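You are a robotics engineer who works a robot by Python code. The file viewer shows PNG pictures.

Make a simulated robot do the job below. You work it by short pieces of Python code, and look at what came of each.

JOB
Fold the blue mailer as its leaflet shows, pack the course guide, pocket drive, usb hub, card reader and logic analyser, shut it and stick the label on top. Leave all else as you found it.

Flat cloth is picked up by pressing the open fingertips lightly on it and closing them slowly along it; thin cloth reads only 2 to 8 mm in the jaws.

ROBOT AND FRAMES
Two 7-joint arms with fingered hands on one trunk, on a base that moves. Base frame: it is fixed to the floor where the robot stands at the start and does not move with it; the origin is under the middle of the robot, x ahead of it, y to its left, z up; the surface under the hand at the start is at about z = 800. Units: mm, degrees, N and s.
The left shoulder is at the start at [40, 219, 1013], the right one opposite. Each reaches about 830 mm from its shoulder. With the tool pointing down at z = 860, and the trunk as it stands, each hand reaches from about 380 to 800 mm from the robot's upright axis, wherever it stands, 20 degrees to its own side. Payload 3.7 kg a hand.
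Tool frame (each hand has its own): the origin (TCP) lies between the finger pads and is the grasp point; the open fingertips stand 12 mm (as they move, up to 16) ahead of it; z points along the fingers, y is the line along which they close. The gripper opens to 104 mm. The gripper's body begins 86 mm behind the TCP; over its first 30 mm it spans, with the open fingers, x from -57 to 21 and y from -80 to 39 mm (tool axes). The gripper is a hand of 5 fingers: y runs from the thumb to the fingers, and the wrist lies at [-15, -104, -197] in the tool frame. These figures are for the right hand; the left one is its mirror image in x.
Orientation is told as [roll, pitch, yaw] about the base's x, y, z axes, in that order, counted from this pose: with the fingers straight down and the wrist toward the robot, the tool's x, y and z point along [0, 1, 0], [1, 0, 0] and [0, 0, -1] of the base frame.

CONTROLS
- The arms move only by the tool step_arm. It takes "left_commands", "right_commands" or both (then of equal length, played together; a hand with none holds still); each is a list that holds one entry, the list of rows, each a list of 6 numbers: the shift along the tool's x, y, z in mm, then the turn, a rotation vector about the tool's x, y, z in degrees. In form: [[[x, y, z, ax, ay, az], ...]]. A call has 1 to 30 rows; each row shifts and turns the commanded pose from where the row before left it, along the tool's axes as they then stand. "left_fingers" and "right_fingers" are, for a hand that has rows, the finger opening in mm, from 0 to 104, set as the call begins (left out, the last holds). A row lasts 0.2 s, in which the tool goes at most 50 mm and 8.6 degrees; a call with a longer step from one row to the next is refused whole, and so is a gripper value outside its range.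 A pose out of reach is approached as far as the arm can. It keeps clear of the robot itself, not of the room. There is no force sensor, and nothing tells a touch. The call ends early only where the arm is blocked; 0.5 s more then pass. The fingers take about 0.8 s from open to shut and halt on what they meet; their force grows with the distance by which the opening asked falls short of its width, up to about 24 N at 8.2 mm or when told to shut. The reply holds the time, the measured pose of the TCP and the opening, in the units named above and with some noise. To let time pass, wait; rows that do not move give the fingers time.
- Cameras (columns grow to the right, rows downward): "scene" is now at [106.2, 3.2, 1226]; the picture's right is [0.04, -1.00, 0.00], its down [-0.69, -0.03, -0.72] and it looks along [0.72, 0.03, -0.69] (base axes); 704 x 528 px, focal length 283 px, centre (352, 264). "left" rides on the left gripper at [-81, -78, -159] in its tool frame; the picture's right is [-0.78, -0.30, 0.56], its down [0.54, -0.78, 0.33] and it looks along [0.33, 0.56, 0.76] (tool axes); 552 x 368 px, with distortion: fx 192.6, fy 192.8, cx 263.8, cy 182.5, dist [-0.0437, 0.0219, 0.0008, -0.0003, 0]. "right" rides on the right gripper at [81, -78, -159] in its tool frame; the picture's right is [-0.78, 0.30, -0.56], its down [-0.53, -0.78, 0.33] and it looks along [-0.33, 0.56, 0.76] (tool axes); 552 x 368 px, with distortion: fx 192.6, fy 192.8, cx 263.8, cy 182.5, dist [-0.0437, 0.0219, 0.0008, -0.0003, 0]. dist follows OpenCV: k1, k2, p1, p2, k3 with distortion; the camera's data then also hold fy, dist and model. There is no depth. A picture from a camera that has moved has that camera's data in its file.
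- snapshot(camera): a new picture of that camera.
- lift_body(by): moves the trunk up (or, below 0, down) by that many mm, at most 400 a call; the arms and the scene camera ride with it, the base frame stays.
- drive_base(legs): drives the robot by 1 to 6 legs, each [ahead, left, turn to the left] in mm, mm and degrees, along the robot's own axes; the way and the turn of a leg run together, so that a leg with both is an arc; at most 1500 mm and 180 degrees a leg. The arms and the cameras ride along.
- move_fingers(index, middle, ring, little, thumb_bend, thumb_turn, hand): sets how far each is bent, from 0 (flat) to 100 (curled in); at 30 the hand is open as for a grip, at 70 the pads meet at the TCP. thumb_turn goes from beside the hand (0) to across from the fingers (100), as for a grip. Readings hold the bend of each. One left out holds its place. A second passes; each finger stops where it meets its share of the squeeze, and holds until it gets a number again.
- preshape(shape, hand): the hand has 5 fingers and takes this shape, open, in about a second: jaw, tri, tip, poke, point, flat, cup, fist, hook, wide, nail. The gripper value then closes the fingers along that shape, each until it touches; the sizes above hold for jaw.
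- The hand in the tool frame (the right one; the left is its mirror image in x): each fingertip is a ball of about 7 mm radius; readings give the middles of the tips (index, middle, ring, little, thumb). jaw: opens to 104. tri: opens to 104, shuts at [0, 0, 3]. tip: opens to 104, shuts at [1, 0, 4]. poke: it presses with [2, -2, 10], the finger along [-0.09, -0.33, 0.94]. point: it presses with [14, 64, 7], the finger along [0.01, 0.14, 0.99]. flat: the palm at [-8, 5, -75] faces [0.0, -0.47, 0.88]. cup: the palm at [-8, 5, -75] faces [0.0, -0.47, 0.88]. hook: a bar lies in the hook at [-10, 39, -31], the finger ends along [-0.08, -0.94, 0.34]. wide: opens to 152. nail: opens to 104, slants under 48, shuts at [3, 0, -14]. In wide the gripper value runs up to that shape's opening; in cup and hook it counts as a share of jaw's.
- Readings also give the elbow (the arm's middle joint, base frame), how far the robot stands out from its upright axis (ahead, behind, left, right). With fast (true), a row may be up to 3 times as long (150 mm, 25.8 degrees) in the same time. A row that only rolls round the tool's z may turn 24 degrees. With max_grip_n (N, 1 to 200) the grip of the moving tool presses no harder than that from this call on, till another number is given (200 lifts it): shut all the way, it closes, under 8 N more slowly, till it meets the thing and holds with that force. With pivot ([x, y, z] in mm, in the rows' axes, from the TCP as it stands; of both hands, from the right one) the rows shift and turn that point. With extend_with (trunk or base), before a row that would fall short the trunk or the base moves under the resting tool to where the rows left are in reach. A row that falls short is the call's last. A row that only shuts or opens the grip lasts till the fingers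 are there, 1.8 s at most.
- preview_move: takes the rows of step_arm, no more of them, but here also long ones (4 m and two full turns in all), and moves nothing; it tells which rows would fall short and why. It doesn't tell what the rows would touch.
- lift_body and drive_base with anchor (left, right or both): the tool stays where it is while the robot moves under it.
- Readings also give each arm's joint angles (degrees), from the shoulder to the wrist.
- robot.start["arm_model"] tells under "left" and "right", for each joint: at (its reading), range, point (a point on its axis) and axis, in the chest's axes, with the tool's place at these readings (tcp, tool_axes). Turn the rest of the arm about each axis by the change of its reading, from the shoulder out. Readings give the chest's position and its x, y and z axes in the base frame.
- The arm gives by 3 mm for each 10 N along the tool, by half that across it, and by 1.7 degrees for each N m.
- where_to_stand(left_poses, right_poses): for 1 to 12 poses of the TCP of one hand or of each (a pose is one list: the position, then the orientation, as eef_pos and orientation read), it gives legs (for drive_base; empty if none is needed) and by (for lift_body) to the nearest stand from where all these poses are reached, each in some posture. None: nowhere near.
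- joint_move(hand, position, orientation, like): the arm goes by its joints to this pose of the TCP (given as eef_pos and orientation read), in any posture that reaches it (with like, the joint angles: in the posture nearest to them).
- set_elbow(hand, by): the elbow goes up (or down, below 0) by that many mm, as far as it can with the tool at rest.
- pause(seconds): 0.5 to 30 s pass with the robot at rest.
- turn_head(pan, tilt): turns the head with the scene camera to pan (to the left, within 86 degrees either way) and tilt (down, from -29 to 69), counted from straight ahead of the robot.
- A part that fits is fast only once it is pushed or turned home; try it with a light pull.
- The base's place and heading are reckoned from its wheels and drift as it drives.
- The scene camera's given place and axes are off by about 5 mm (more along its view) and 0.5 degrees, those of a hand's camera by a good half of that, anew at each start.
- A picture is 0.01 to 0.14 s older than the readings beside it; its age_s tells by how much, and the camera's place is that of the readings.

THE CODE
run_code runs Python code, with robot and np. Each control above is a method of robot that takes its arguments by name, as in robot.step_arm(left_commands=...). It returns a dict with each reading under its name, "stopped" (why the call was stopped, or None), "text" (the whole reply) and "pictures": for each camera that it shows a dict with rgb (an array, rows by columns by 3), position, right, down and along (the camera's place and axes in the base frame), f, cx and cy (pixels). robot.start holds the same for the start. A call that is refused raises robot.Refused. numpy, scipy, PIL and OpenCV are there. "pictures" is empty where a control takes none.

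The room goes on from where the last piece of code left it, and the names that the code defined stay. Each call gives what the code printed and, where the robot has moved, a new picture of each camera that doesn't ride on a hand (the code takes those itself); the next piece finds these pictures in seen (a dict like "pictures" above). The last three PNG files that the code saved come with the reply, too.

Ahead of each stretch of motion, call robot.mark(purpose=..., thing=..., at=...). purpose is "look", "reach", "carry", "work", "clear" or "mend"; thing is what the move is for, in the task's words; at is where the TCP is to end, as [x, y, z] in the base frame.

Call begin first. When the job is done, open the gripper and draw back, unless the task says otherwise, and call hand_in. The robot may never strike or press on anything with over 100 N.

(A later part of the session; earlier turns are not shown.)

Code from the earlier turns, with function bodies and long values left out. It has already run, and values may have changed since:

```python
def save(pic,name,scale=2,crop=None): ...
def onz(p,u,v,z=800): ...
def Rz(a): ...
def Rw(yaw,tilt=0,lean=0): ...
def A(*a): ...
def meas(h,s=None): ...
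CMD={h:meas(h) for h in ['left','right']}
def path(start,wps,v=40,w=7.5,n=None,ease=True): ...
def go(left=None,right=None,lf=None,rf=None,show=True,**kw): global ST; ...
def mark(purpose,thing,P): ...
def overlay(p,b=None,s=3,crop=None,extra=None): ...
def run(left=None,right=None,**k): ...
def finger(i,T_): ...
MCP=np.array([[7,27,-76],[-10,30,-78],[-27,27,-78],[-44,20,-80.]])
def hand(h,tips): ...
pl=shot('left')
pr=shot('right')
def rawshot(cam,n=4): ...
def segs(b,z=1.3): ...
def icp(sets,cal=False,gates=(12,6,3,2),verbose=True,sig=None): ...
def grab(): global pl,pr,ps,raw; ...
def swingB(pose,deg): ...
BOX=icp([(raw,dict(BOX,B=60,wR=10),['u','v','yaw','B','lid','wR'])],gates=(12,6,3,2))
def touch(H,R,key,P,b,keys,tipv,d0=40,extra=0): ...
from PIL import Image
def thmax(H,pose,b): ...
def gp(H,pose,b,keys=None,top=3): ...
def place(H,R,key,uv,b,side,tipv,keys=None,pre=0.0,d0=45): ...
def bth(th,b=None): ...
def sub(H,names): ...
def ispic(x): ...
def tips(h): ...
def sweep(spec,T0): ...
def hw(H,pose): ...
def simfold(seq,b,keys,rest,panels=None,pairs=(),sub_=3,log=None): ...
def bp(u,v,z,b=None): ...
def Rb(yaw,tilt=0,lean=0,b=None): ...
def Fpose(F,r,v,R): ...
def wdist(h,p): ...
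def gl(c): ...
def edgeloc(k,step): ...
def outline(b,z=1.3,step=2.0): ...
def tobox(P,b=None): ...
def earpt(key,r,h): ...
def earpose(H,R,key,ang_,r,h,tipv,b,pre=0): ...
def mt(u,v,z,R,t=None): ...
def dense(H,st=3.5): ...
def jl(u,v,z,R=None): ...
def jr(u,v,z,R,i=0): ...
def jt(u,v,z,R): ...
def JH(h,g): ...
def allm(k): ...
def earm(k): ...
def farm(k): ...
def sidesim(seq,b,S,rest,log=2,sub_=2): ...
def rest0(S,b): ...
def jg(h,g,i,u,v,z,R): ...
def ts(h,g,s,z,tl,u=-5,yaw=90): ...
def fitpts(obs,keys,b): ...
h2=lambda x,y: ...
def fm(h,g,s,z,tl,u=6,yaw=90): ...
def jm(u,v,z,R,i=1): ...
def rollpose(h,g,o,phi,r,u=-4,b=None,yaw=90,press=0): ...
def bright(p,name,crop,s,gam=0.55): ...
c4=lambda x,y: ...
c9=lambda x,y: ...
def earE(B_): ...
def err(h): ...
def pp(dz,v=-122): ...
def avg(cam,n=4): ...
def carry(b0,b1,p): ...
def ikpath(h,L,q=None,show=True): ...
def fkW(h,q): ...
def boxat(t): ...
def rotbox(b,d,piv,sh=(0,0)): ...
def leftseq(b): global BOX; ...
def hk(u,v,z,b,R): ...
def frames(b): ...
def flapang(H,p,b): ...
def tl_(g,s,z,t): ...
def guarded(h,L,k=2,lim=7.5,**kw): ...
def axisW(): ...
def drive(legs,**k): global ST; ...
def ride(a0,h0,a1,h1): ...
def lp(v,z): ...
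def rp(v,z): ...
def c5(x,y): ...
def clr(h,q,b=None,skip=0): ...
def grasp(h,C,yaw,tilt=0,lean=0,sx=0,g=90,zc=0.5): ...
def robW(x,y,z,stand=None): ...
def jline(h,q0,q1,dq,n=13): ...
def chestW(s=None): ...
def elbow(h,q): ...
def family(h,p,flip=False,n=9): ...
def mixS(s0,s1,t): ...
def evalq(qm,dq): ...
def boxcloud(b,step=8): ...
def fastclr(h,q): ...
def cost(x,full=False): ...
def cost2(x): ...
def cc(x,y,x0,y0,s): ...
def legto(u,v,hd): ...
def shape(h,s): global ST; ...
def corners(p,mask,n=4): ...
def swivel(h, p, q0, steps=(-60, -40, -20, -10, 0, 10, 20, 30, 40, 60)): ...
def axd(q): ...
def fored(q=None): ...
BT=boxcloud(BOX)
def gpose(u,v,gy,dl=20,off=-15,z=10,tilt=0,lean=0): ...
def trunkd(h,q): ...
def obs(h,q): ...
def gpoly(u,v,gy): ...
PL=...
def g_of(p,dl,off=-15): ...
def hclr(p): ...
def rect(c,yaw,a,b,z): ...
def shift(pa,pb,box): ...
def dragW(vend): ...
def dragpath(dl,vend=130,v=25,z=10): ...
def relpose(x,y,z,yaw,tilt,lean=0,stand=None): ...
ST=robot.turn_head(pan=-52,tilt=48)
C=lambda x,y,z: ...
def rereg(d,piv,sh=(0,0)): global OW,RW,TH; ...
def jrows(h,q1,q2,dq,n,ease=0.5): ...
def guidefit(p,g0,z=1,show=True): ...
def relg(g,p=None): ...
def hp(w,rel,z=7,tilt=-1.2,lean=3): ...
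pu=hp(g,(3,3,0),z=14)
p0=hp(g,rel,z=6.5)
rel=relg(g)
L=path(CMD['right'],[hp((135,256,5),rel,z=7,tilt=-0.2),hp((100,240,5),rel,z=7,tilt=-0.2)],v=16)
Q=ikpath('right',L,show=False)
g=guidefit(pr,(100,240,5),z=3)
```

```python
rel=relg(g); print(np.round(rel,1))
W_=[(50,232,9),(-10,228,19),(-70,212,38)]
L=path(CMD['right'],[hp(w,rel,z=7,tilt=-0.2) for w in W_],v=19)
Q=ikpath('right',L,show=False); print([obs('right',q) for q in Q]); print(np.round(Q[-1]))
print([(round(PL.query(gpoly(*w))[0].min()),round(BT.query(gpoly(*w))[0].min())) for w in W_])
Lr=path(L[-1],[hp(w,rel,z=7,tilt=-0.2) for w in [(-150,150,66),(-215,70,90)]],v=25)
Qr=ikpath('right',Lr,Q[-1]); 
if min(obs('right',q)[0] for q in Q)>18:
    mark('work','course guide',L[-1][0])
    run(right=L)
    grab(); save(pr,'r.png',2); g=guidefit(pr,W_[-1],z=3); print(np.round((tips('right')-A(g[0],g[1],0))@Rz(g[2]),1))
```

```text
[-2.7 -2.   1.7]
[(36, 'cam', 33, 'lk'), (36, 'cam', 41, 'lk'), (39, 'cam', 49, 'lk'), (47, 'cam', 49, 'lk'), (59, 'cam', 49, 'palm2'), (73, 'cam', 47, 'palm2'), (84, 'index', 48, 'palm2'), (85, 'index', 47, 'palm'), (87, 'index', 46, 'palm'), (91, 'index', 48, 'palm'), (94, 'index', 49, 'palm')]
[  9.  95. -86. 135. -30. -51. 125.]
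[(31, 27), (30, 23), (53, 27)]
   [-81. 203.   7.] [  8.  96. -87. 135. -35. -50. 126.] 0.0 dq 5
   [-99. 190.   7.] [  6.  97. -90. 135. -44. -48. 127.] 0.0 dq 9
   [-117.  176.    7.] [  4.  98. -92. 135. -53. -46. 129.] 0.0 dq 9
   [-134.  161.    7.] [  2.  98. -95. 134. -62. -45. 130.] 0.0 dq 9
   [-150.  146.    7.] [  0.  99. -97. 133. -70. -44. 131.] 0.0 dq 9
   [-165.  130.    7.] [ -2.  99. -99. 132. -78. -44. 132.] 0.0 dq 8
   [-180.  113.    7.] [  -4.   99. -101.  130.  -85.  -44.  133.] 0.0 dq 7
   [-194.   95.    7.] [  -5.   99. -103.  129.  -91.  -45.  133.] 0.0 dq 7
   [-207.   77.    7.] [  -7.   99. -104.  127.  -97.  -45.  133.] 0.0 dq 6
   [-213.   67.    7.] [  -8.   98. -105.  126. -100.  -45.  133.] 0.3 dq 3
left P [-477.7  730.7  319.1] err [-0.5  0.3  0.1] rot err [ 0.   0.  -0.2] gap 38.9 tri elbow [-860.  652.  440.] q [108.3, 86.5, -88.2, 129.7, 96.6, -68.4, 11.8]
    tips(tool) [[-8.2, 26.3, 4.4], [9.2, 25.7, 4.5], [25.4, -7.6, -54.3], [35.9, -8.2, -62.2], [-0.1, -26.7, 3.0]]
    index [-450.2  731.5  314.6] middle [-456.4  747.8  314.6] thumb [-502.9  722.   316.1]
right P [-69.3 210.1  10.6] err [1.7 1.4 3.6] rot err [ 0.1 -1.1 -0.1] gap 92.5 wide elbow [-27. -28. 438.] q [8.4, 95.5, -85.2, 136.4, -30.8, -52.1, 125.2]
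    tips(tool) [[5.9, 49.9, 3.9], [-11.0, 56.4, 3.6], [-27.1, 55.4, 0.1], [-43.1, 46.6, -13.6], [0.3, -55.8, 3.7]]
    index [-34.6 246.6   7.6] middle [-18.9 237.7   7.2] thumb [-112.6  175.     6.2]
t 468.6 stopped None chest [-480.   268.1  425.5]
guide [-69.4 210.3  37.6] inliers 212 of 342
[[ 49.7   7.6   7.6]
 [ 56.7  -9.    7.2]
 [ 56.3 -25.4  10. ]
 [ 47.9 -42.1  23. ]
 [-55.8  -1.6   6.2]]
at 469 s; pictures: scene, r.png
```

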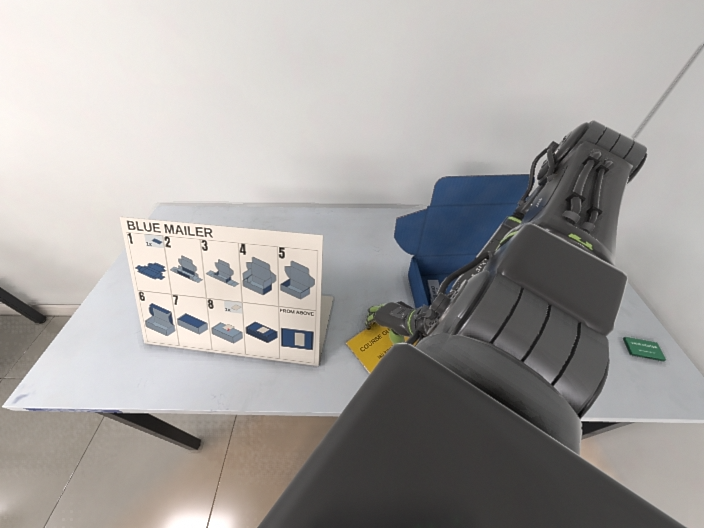

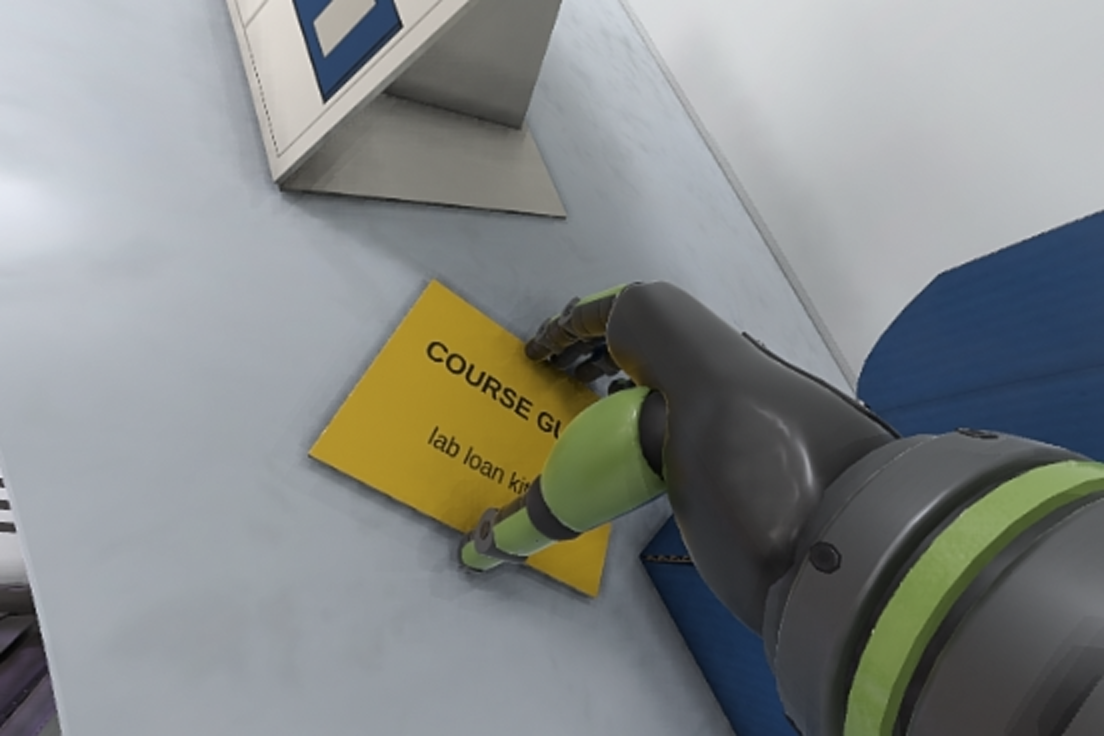

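```python
rel=relg(g); print(np.round(rel,1))
W_=[(-140,150,66),(-198,80,90)]
L=path(CMD['right'],[hp(w,rel,z=7,tilt=-0.2) for w in W_],v=20)
mark('work','course guide',L[-1][0])
run(right=L)
grab(); g=guidefit(pr,W_[-1],z=2); print(np.round((tips('right')-A(g[0],g[1],0))@Rz(g[2]),1))
Image.fromarray(overlay(pr,BOX,2,None,np.array([A(-227,v,-2) for v in range(-200,500,8)]))).save('r.png')
```

```text
[-2.2 -0.2  2.1]
left P [-478.7  730.2  318.2] err [-1.5 -0.3 -0.8] rot err [ 0.   0.  -0.2] gap 38.9 tri elbow [-860.  652.  440.] q [108.3, 86.5, -88.2, 129.7, 96.6, -68.4, 11.8]
    tips(tool) [[-8.2, 26.3, 4.4], [9.2, 25.7, 4.5], [25.4, -7.6, -54.3], [35.9, -8.2, -62.2], [-0.1, -26.7, 3.0]]
    index [-451.2  730.9  313.7] middle [-457.4  747.2  313.7] thumb [-503.9  721.4  315.2]
right P [-196.3   77.1   12. ] err [ 1.5 -0.7  5. ] rot err [ 0.8 -0.3 -0.3] gap 91.6 wide elbow [-27. -23. 468.] q [-8.1, 101.0, -101.8, 126.0, -102.2, -43.4, 136.7]
    tips(tool) [[5.9, 49.9, 3.9], [-11.6, 55.4, 3.4], [-27.1, 55.4, 0.1], [-43.1, 46.6, -13.6], [-0.7, -55.2, 3.3]]
    index [-204.   126.8    8.9] middle [-186.7  132.8    8.6] thumb [-194.    22.     8.1]
t 471.2 stopped None chest [-480.   268.   425.4]
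guide [-199.    79.    86.2] inliers 211 of 335
[[ 47.4   8.2   8.9]
 [ 54.5  -8.7   8.6]
 [ 56.  -24.3  11.2]
 [ 48.8 -41.7  24. ]
 [-56.5  -8.7   8.1]]
at 471 s; pictures: scene, r.png
```

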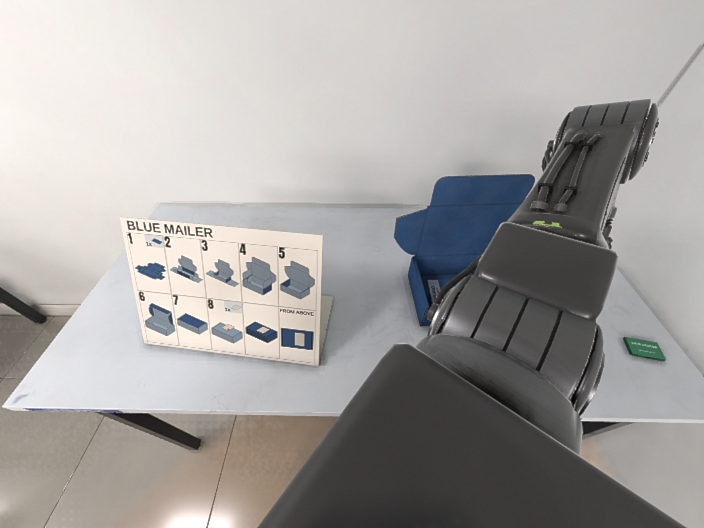

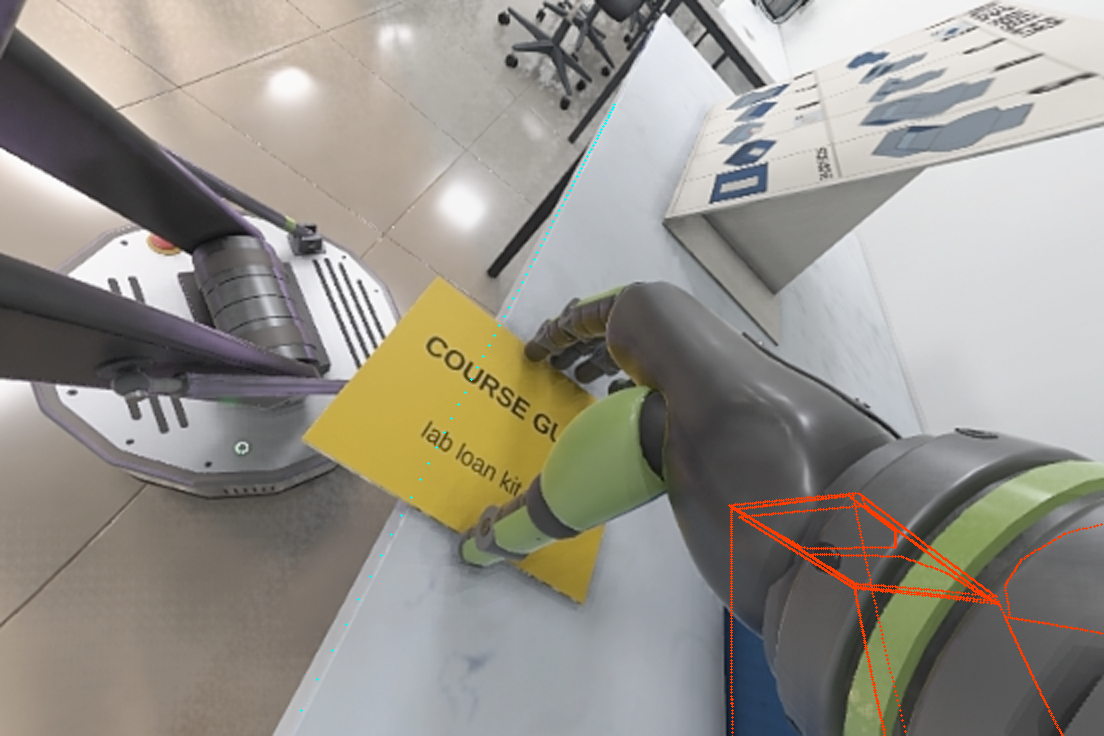

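```python
print(MCP)
for T in ([6,59,3],[6,61,1.5],[6,42,4],[6,21,4]):
    P=finger(0,A(*T)); d=P[3]-P[2]; print(np.round(P),np.degrees(np.arctan2(d[1],d[2])))
print(ST['right_bend'])
bright(pr,'r.png',(200,130,360,310),6,0.9)
```

```text
[[  7.  27. -76.]
 [-10.  30. -78.]
 [-27.  27. -78.]
 [-44.  20. -80.]]
[[  7.  27. -76.]
 [  7.  54. -41.]
 [  6.  60. -14.]
 [  6.  59.   3.]] -3.5321328644088297
[[  7.  27. -76.]
 [  7.  56. -43.]
 [  6.  62. -15.]
 [  6.  61.   1.]] -3.95669265134603
[[  7.  27. -76.]
 [  7.  51. -39.]
 [  6.  50. -11.]
 [  6.  42.   4.]] -26.346772521208642
[[  7.  27. -76.]
 [  7.  42. -35.]
 [  6.  33.  -8.]
 [  6.  21.   4.]] -44.38391892389368
[37.0, 33.0, 34.0, 42.0, 33.0, 98.0]
at 471 s; pictures: r.png
```

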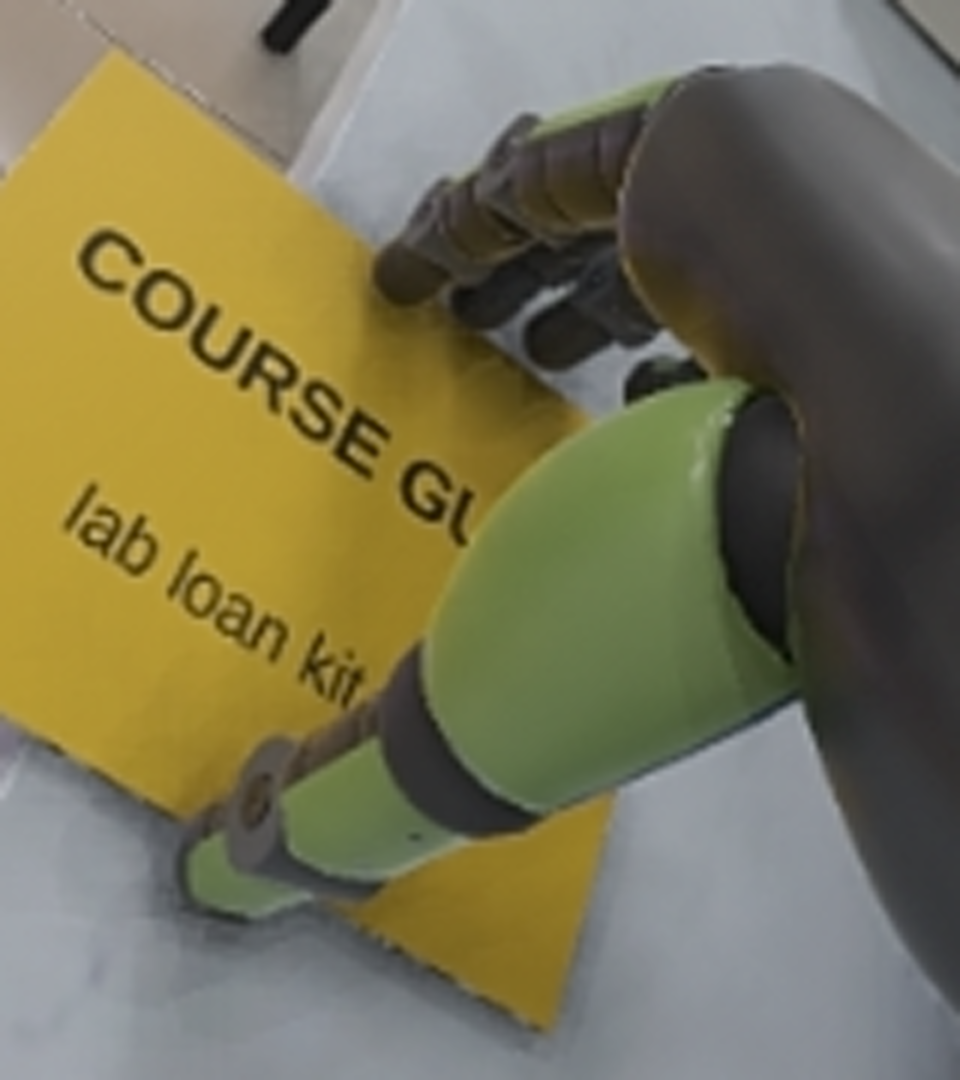

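```python
rel=relg(g); print(np.round(rel,1))
L=path(CMD['right'],[hp((-214.5,76,89),rel,z=8,tilt=-0.2)],v=6)
run(right=L,show=False)
P0_,R0_=CMD['right']
mark('reach','course guide',A(-266,76,-2))
go(right=[(P0_+A(0,0,5),R0_)],show=False)
go(right=[(P0_+A(0,0,11),R0_),(P0_+A(0,0,16),R0_)],rf=124,show=False)
grab(); g=guidefit(pr,(-214,76,89),z=2)
L=path(CMD['right'],[hp(g,(0,50,0),z=20,tilt=0,lean=0)],v=20)
Q=ikpath('right',L)
run(right=L)
grab(); g=guidefit(pr,g,z=2); print(np.round((tips('right')-A(g[0],g[1],0))@Rz(g[2]),1))
Image.fromarray(overlay(pr,BOX,2,None,np.vstack([[A(-227,v,-2) for v in range(-200,500,8)],tips('right')*A(1,1,0)]))).save('r.png'); save(pl,'l.png',1.5)
```

```text
[-1.1 -1.3  5.9]
guide [-216.3   75.6   89.8] inliers 248 of 327
   [-222.   75.   23.] [  -6.  100. -108.  129. -100.  -44.  129.] 0.0 dq 3
   [-240.   75.   22.] [  -6.   97. -111.  130.  -96.  -48.  122.] 0.0 dq 7
   [-257.   76.   21.] [  -7.   93. -114.  131.  -92.  -54.  116.] 0.0 dq 6
   [-266.   76.   20.] [  -8.   91. -115.  131.  -91.  -57.  113.] 0.0 dq 3
left P [-478.   730.6  318.2] err [-0.9  0.1 -0.8] rot err [ 0.   0.  -0.2] gap 38.9 tri elbow [-858.  653.  440.] q [108.2, 86.6, -88.3, 129.8, 96.4, -68.2, 11.8]
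    tips(tool) [[-8.2, 26.3, 4.4], [9.2, 25.7, 4.5], [25.4, -7.6, -54.3], [35.9, -8.2, -62.2], [-0.1, -26.7, 3.0]]
    index [-450.5  731.4  313.7] middle [-456.7  747.6  313.7] thumb [-503.3  721.8  315.2]
right P [-265.8   74.1   21. ] err [ 0.5 -1.6  1. ] rot err [-0.4 -0.3  0. ] gap 118.5 wide elbow [-35. -33. 417.] q [-9.0, 91.3, -114.4, 131.8, -90.8, -56.9, 113.0]
    tips(tool) [[6.0, 67.6, -0.9], [-11.2, 68.9, -2.5], [-28.2, 69.5, -5.6], [-44.5, 67.3, -26.0], [-0.6, -69.7, -4.0]]
    index [-271.7  141.7   21.4] middle [-254.5  143.    23.1] thumb [-265.4    4.4   25.5]
t 476.0 stopped None chest [-479.9  268.5  427. ]
guide [-215.5   76.3   89.9] inliers 169 of 247
[[ 65.3  56.3  21.4]
 [ 66.6  39.1  23.1]
 [ 67.2  22.1  26.3]
 [ 65.2   5.9  46.8]
 [-72.   49.8  25.5]]
at 476 s; pictures: scene, r.png, l.png
```

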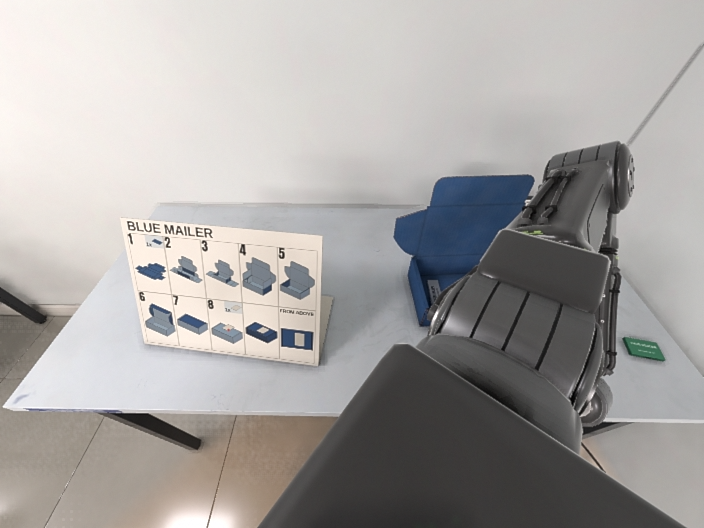

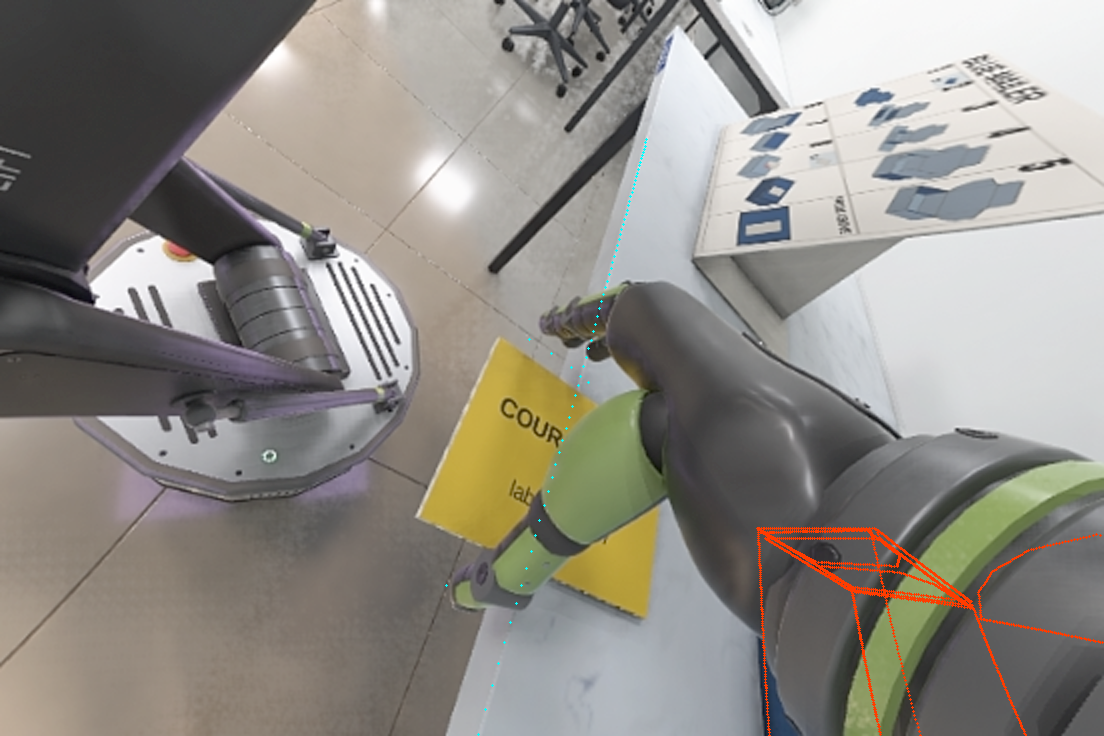

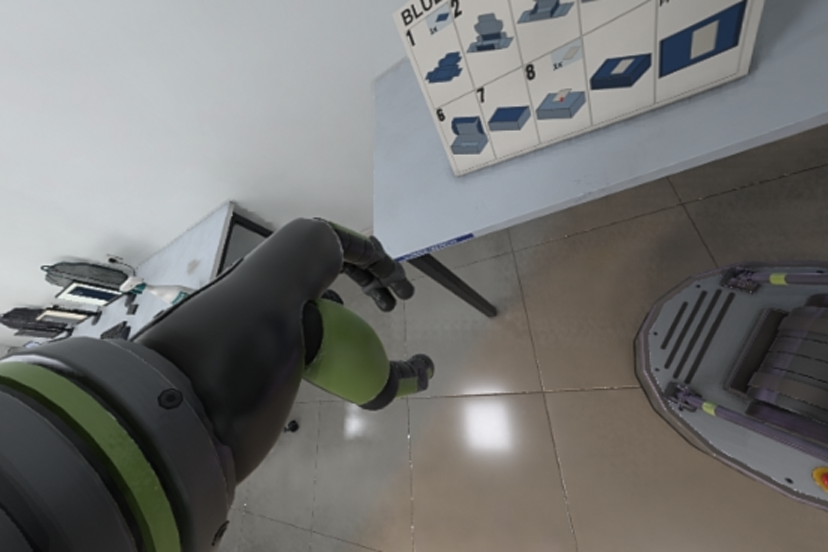

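```python
pg=hp(g,(1.0,51,0),z=-2,tilt=0.7,lean=2)
run(right=path(CMD['right'],[(pg[0]+A(0,0,10),pg[1]),(*pg,7)],v=12),rf=119)
grab(); g1=guidefit(pr,g,z=2); print(np.round((tips('right')-A(g1[0],g1[1],0))@Rz(g1[2]),1)); save(pr,'r.png',2)
```

```text
left P [-477.9  730.5  318.2] err [-0.8  0.1 -0.8] rot err [ 0.   0.  -0.2] gap 38.9 tri elbow [-858.  653.  440.] q [108.2, 86.6, -88.3, 129.8, 96.4, -68.2, 11.8]
    tips(tool) [[-8.2, 26.3, 4.4], [9.2, 25.7, 4.5], [25.4, -7.6, -54.3], [35.9, -8.2, -62.2], [-0.1, -26.7, 3.0]]
    index [-450.4  731.3  313.7] middle [-456.6  747.6  313.7] thumb [-503.2  721.8  315.2]
right P [-264.3   75.8   -0.5] err [ 2.3 -1.6  1.5] rot err [-0.2 -0.4 -0. ] gap 115.1 wide elbow [-40. -33. 402.] q [-7.9, 88.6, -112.7, 127.5, -91.1, -54.4, 117.2]
    tips(tool) [[5.4, 65.3, -0.5], [-11.2, 66.2, 0.2], [-27.9, 66.8, -5.0], [-43.9, 63.9, -23.3], [0.7, -66.0, -3.5]]
    index [-269.5  141.1    0.7] middle [-252.9  142.    -0.4] thumb [-265.1    9.8    2.4]
t 477.2 stopped None chest [-479.9  268.5  427. ]
guide [-216.5   73.8   89.9] inliers 166 of 261
[[ 67.2  53.1   0.7]
 [ 68.2  36.5  -0.4]
 [ 68.7  19.7   4.3]
 [ 65.6   3.2  22.1]
 [-64.   48.5   2.4]]
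at 477 s; pictures: scene, r.png
```

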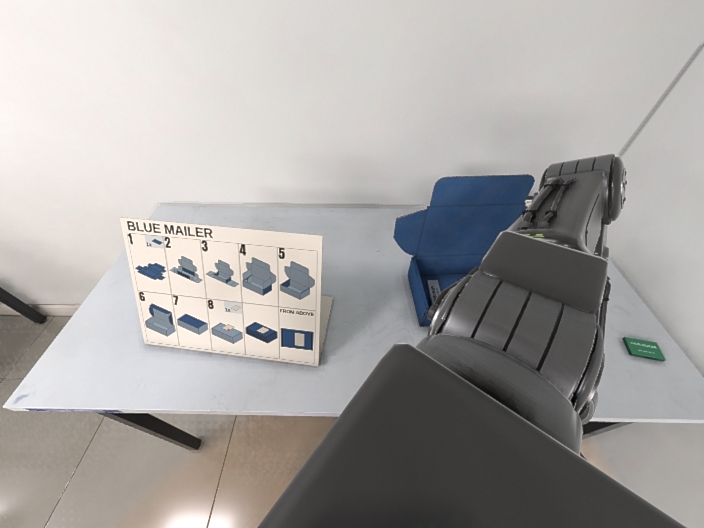

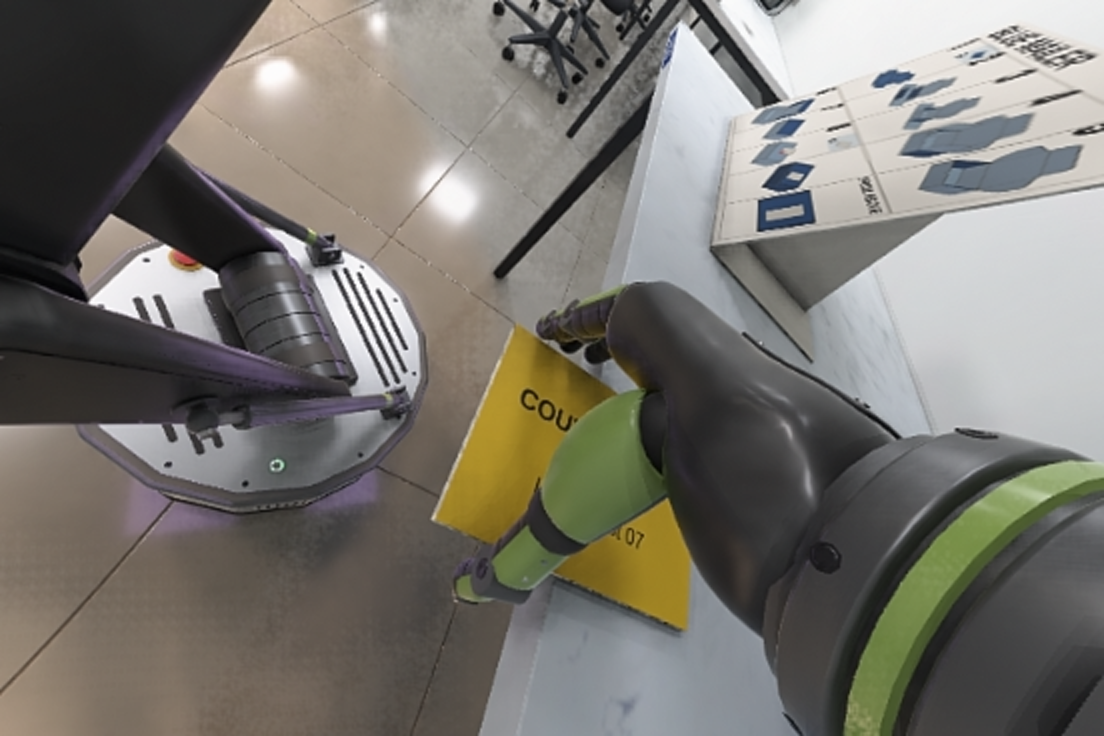

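```python
pg=(pg[0]+A(-2.5,-1,-2.5),pg[1])
go(right=[pg],show=False)
go(right=[pg],rf=92,max_grip_n=8)
grab(); g1=guidefit(pr,g,z=2); print(np.round((tips('right')-A(g1[0],g1[1],0))@Rz(g1[2]),1)); bright(pr,'r.png',(200,135,370,325),5,0.9)
```

```text
left P [-477.9  730.5  318.2] err [-0.8  0.1 -0.8] rot err [ 0.   0.  -0.2] gap 38.9 tri elbow [-858.  653.  440.] q [108.2, 86.6, -88.3, 129.8, 96.4, -68.2, 11.8]
    tips(tool) [[-8.2, 26.3, 4.4], [9.2, 25.7, 4.5], [25.4, -7.6, -54.3], [35.9, -8.2, -62.2], [-0.1, -26.7, 3.0]]
    index [-450.4  731.3  313.7] middle [-456.6  747.6  313.7] thumb [-503.2  721.8  315.2]
right P [-268.2   74.9   -3.2] err [ 0.9 -1.5  1.3] rot err [-0.3 -0.4 -0. ] gap 109.4 wide elbow [-38. -34. 395.] q [-8.1, 87.7, -112.8, 127.2, -90.6, -54.9, 116.6]
    tips(tool) [[6.9, 58.7, 3.3], [-11.1, 60.5, 2.2], [-28.6, 57.2, -0.2], [-43.1, 54.2, -17.1], [1.6, -60.6, 1.2]]
    index [-275.   133.6   -5.9] middle [-257.   135.3   -5.3] thumb [-270.    14.3   -4.8]
t 478.8 stopped None chest [-479.9  268.5  427. ]
guide [-217.    72.9   90.7] inliers 123 of 246
[[ 61.4  57.3  -5.9]
 [ 62.9  39.3  -5.3]
 [ 59.4  21.7  -3.4]
 [ 56.    6.8  13.1]
 [-57.9  53.7  -4.8]]
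at 479 s; pictures: scene, r.png
```

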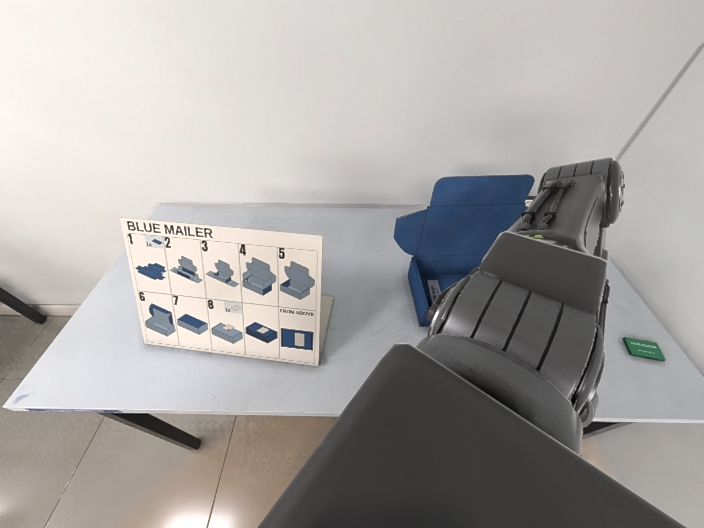

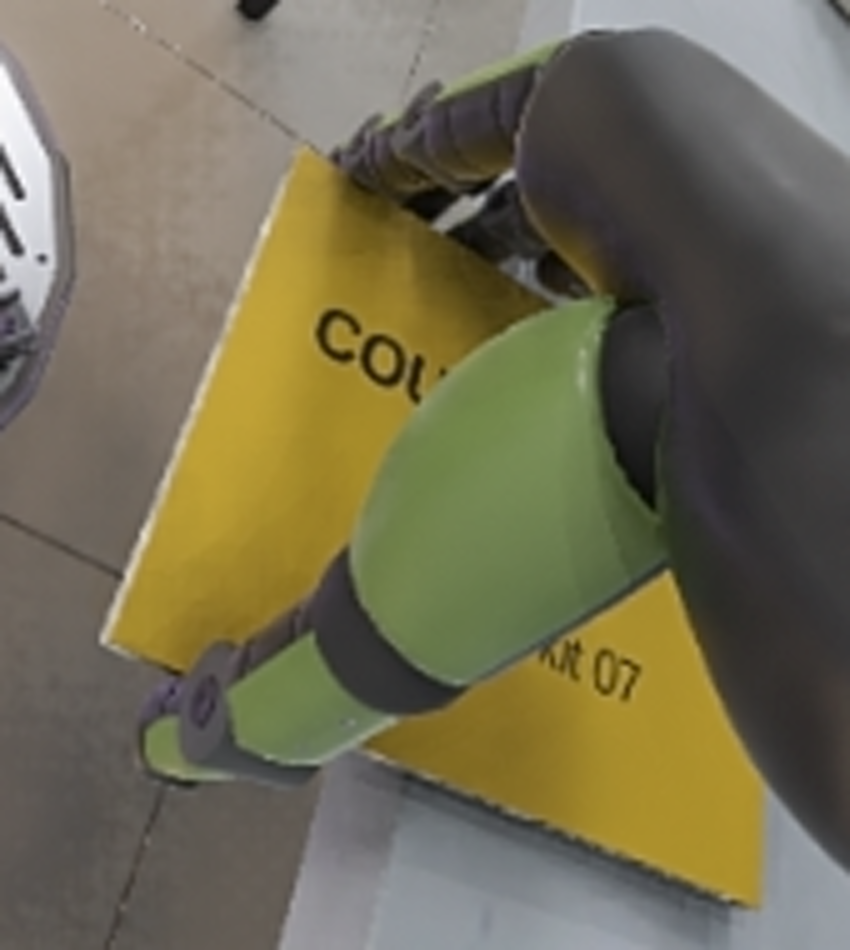

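```python
pr_g0=pr
mark('carry','course guide',bp(-2,20,8))
go(right=[pg,(pg[0]+A(0,0,3),pg[1]),(pg[0]+A(0,0,10),pg[1]),(pg[0]+A(1,0,18),pg[1]),(pg[0]+A(10,0,25),pg[1]),(pg[0]+A(28,0,28),pg[1]),(pg[0]+A(42,0,29),pg[1])],max_grip_n=14)
grab(); bright(pr,'r.png',(200,135,370,325),5,0.9); pr_g1=pr
print(shift(pr_g0,pr,(255,190,285,225)),shift(pr_g0,pr,(308,258,332,280)))
```

```text
left P [-477.7  730.6  318.2] err [-0.6  0.2 -0.8] rot err [ 0.   0.  -0.2] gap 38.9 tri elbow [-858.  653.  440.] q [108.2, 86.6, -88.3, 129.8, 96.4, -68.2, 11.8]
    tips(tool) [[-8.2, 26.3, 4.4], [9.2, 25.7, 4.5], [25.4, -7.6, -54.3], [35.9, -8.2, -62.2], [-0.1, -26.7, 3.0]]
    index [-450.2  731.4  313.7] middle [-456.4  747.7  313.7] thumb [-503.   721.9  315.2]
right P [-225.1   76.    23.5] err [ 2.  -0.4 -1. ] rot err [-0.2 -0.3 -0. ] gap 96.1 wide elbow [-31. -30. 454.] q [-6.8, 98.8, -109.4, 129.8, -97.3, -49.2, 127.0]
    tips(tool) [[5.1, 58.8, 2.6], [-11.5, 59.3, 3.6], [-26.9, 56.6, 0.1], [-42.0, 52.4, -17.5], [0.1, -59.7, 0.7]]
    index [-230.1  134.8   21.6] middle [-213.5  135.3   20.1] thumb [-225.3   16.3   22.3]
t 480.7 stopped None chest [-479.5  268.6  427. ]
[-0.62 -0.34] [-0.23 -0.63]
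at 481 s; pictures: scene, r.png
```

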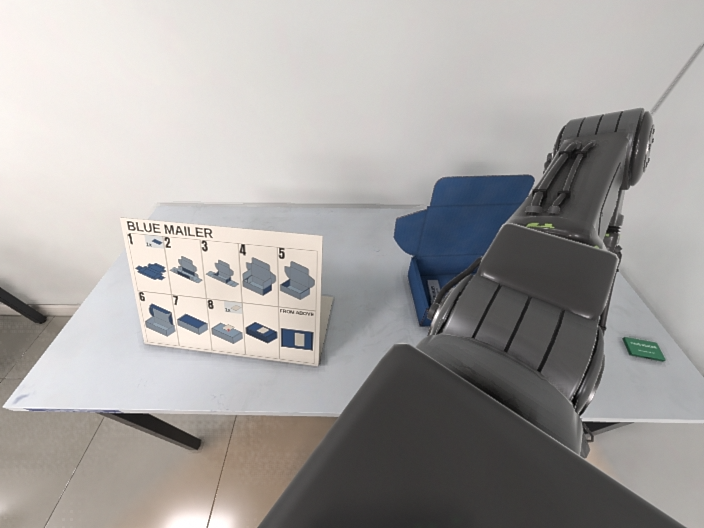

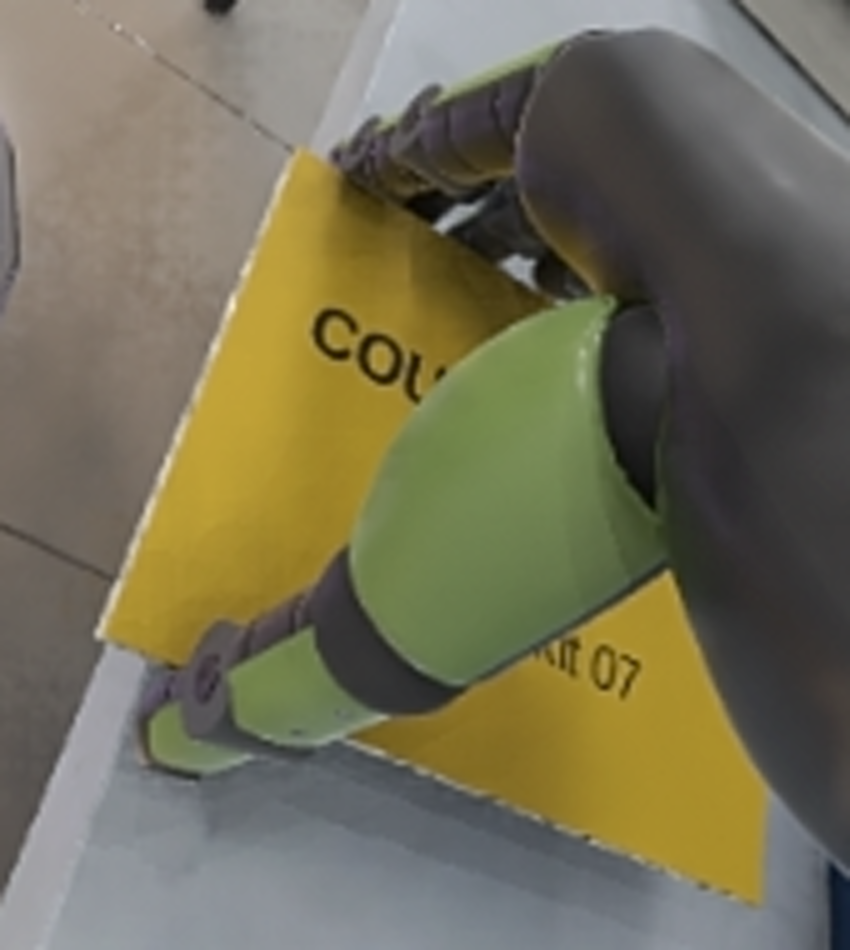

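```python
HG=dense(hand('right',np.array(ST['right_fingertips'])))
def gpts(p): return p[0]+np.array([[x,y,-5] for x in np.linspace(-127.5,20.5,9) for y in (-52.5,0,52.5)])@p[1].T
Rq=Rb(0,0.7,2); Pq=bp(-1,21,13)
for du in (-6,-3,0,3): print(du,gp(HG,(bp(du,21,13),Rq),BOX,top=3))
L=path(CMD['right'],[(A(-170,70,85),Rw(72,0.7,2)),(A(-40,45,118),Rw(25,0.7,2)),(Pq+A(-8,0,100),Rq),(Pq+A(0,0,60),Rq,20),(Pq,Rq,18)],v=36,w=6.5)
Q=ikpath('right',L,show=False)
for p,q in zip(L,Q): print(np.round(p[0]),np.round(q),np.round(elbow('right',q)),gp(HG,p,BOX,top=1)[0][:3],round(BT.query(gpts(p))[0].min()),obs('right',q)[2:])
```

```text
-6 [(1.9, 'base', 'middle3', (53, 10, 12)), (5.8, 'F', 'thumb2', (-118, 22, 19)), (12.0, 'B', 'middle2', (111, 9, 23))]
-3 [(1.9, 'base', 'middle3', (56, 10, 12)), (8.8, 'F', 'thumb2', (-118, 22, 22)), (9.0, 'B', 'middle2', (111, 9, 20))]
0 [(1.9, 'base', 'middle3', (59, 10, 12)), (6.0, 'B', 'middle2', (111, 9, 17)), (11.8, 'F', 'thumb2', (-118, 22, 25))]
3 [(1.9, 'base', 'middle3', (62, 10, 12)), (3.0, 'B', 'middle2', (111, 9, 14)), (13.8, 'lid', 'middle1', (141, 9, 17))]
[-216.   75.   38.] [  -7.  102. -110.  131.  -98.  -51.  131.] [-32. -25. 473.] (134.5, 'F', 'little2') 64 (137, 'l2')
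[-196.   73.   64.] [  -8.  108. -110.  134. -100.  -53.  138.] [-34. -17. 506.] (111.1, 'F', 'little3') 38 (109, 'little')
[-175.   71.   82.] [  -8.  112. -110.  135. -100.  -56.  145.] [-38. -10. 530.] (89.8, 'F', 'little3') 17 (87, 'little')
[-156.   68.   91.] [  -8.  115. -110.  135.  -98.  -57.  151.] [-41.  -6. 544.] (71.1, 'F', 'little3') 16 (69, 'little')
[-139.   65.   98.] [  -7.  117. -109.  136.  -95.  -58.  156.] [-45.  -2. 555.] (57.1, 'F', 'little3') 24 (55, 'little')
[-123.   62.  104.] [  -7.  119. -109.  136.  -92.  -59.  160.] [-48.   0. 565.] (43.7, 'F', 'ring3') 29 (41, 'ring')
[-106.   59.  109.] [  -6.  121. -108.  136.  -88.  -59.  165.] [-52.   3. 574.] (33.0, 'F', 'ring3') 35 (31, 'ring')
[-89.  56. 114.] [  -5.  123. -107.  137.  -83.  -58.  169.] [-56.   5. 583.] (28.5, 'F', 'middle3') 39 (28, 'ring')
[-72.  52. 116.] [  16.  129. -116.  137.  -80.  -43.  169.] [-111.  -37.  603.] (29.0, 'F', 'middle3') 42 (29, 'index')
[-52.  48. 118.] [  22.  131. -115.  136.  -73.  -37.  169.] [-130.  -49.  605.] (36.3, 'F', 'index3') 44 (36, 'index')
[-28.  42. 118.] [  21.  131. -111.  135.  -64.  -36.  169.] [-128.  -48.  605.] (53.0, 'F', 'index3') 44 (52, 'index')
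[  5.  34. 117.] [  22.  130. -106.  132.  -54.  -32.  169.] [-125.  -48.  602.] (42.0, 'F', 'thumb3') 41 (41, 'thumb')
[ 37.  25. 116.] [  20.  129. -101.  128.  -44.  -29.  168.] [-116.  -45.  598.] (29.0, 'F', 'thumb3') 40 (28, 'thumb')
[ 57.  21. 113.] [ 16. 127. -96. 126. -34. -30. 168.] [-103.  -35.  596.] (18.8, 'lid', 'middle2') 38 (25, 'ring')
[ 63.  21. 100.] [ 16. 124. -96. 124. -32. -31. 168.] [-92. -36. 583.] (12.5, 'lid', 'middle2') 26 (20, 'ring')
[66. 21. 76.] [ 16. 119. -97. 121. -32. -34. 167.] [-78. -39. 560.] (8.5, 'lid', 'middle2') 13 (16, 'ring')
[66. 21. 57.] [ 16. 116. -98. 119. -32. -35. 167.] [-69. -40. 542.] (7.7, 'B', 'middle2') 13 (15, 'ring')
[66. 21. 39.] [ 16. 112. -99. 117. -32. -37. 167.] [-61. -41. 525.] (7.4, 'B', 'middle2') 13 (15, 'thumb')
[66. 21. 22.] [  16.  109. -100.  115.  -33.  -38.  168.] [-54. -41. 508.] (7.1, 'B', 'middle2') 13 (11, 'thumb')
[66. 21. 13.] [  16.  107. -100.  114.  -33.  -39.  168.] [-51. -40. 499.] (1.9, 'base', 'middle3') 13 (3, 'index')
at 481 s; pictures: none, as the robot has not moved
```

```python
L=path(CMD['right'],[(A(-185,71,85),Rw(76,0.7,2)),(A(-50,46,118),Rw(28,0.7,2)),(Pq+A(-8,0,100),Rq)],v=34,w=6)
print([round(BT.query(gpts(p))[0].min()) for p in L])
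run(right=L)
grab(); b2=icp([([raw[2]],BOX,['u','v','yaw'])])
Image.fromarray(overlay(pr,BOX,2,None,gpts(meas('right')))).save('r.png')
print(shift(pr_g1,pr,(255,190,285,225)),shift(pr_g1,pr,(308,258,332,280)))
```

```text
[66, 43, 26, 20, 27, 32, 34, 38, 41, 43, 44, 44, 41, 41, 39, 38]
left P [-477.8  730.4  318.2] err [-0.6  0.  -0.8] rot err [ 0.   0.  -0.2] gap 38.9 tri elbow [-859.  653.  438.] q [108.1, 86.6, -88.4, 129.8, 96.4, -68.1, 11.8]
    tips(tool) [[-8.2, 26.3, 4.4], [9.2, 25.7, 4.5], [25.4, -7.6, -54.3], [35.9, -8.2, -62.2], [-0.1, -26.7, 3.0]]
    index [-450.2  731.2  313.7] middle [-456.5  747.5  313.7] thumb [-503.   721.7  315.2]
right P [ 57.3  20.5 114.5] err [-0.3 -0.7  1.5] rot err [-0.  -0.  -0.1] gap 106.6 wide elbow [-118.  -53.  594.] q [24.0, 128.4, -99.5, 126.5, -27.4, -27.7, 158.9]
    tips(tool) [[5.0, 58.4, 3.7], [-11.5, 59.3, 3.6], [-28.3, 56.6, 1.4], [-42.0, 52.4, -17.5], [0.0, -59.4, 1.3]]
    index [115.5  27.7 111.7] middle [117.   11.3 111.2] thumb [ -2.   18.4 112.5]
t 484.6 stopped None chest [-479.6  268.4  427.5]
u 65.7(0.2) v 1.1(0.1) yaw 2.6(0.0)
  n,px [(498, 0.37)]
[-0.17  0.31] [-2.53  0.39]
at 485 s; pictures: scene, r.png
```

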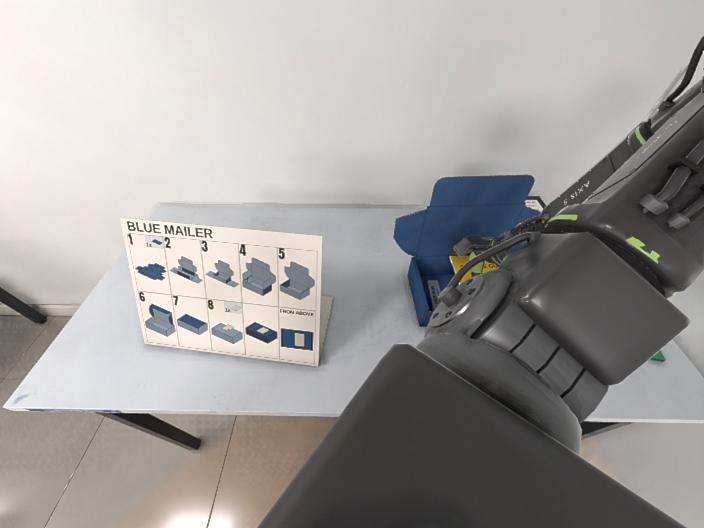

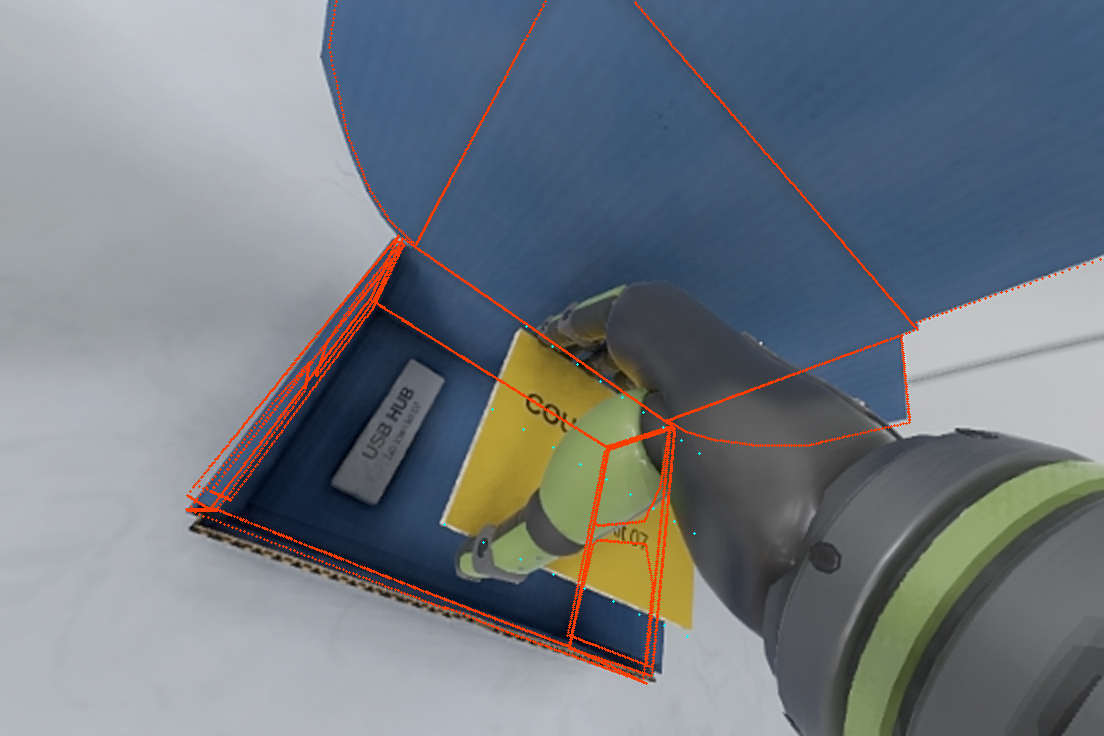

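```python
b2=icp([([raw[0],raw[2]],BOX,['u','v','yaw','F','B','lid','wL','wR'])])
Image.fromarray(overlay(pr,b2,2,None)).save('r.png')
P,R=meas('right')
for x,y in ((520,329),(446,522),(691,628)):
    X=onz(pr,x/2-.5,y/2-.5,P[2]+6); print(np.round((X-P)@R,1))
print([np.round(tobox(onz(pr,x/2-.5,y/2-.5,11),b2),1) for x,y in ((413,360),(444,378),(374,503),(331,482))])
```

```text
u 71.3(0.8) v 0.3(0.2) yaw 2.1(0.1) F 73.9(3.5) B 92.4(0.8) lid -5.6(1.0) wL 6.4(1.1) wR 3.2(0.7)
  n,px [(350, 0.44), (537, 0.27)]
[23.3 48.9 -4.6]
[ 20.7 -51.7  -5.9]
[-121.8  -49.4  -10.9]
[array([45.9, 75.3, 11. ]), array([46.2, 48.9, 11. ]), array([-52.6,  51.9,  11. ]), array([-52. ,  80.2,  11. ])]
at 485 s; pictures: r.png
```

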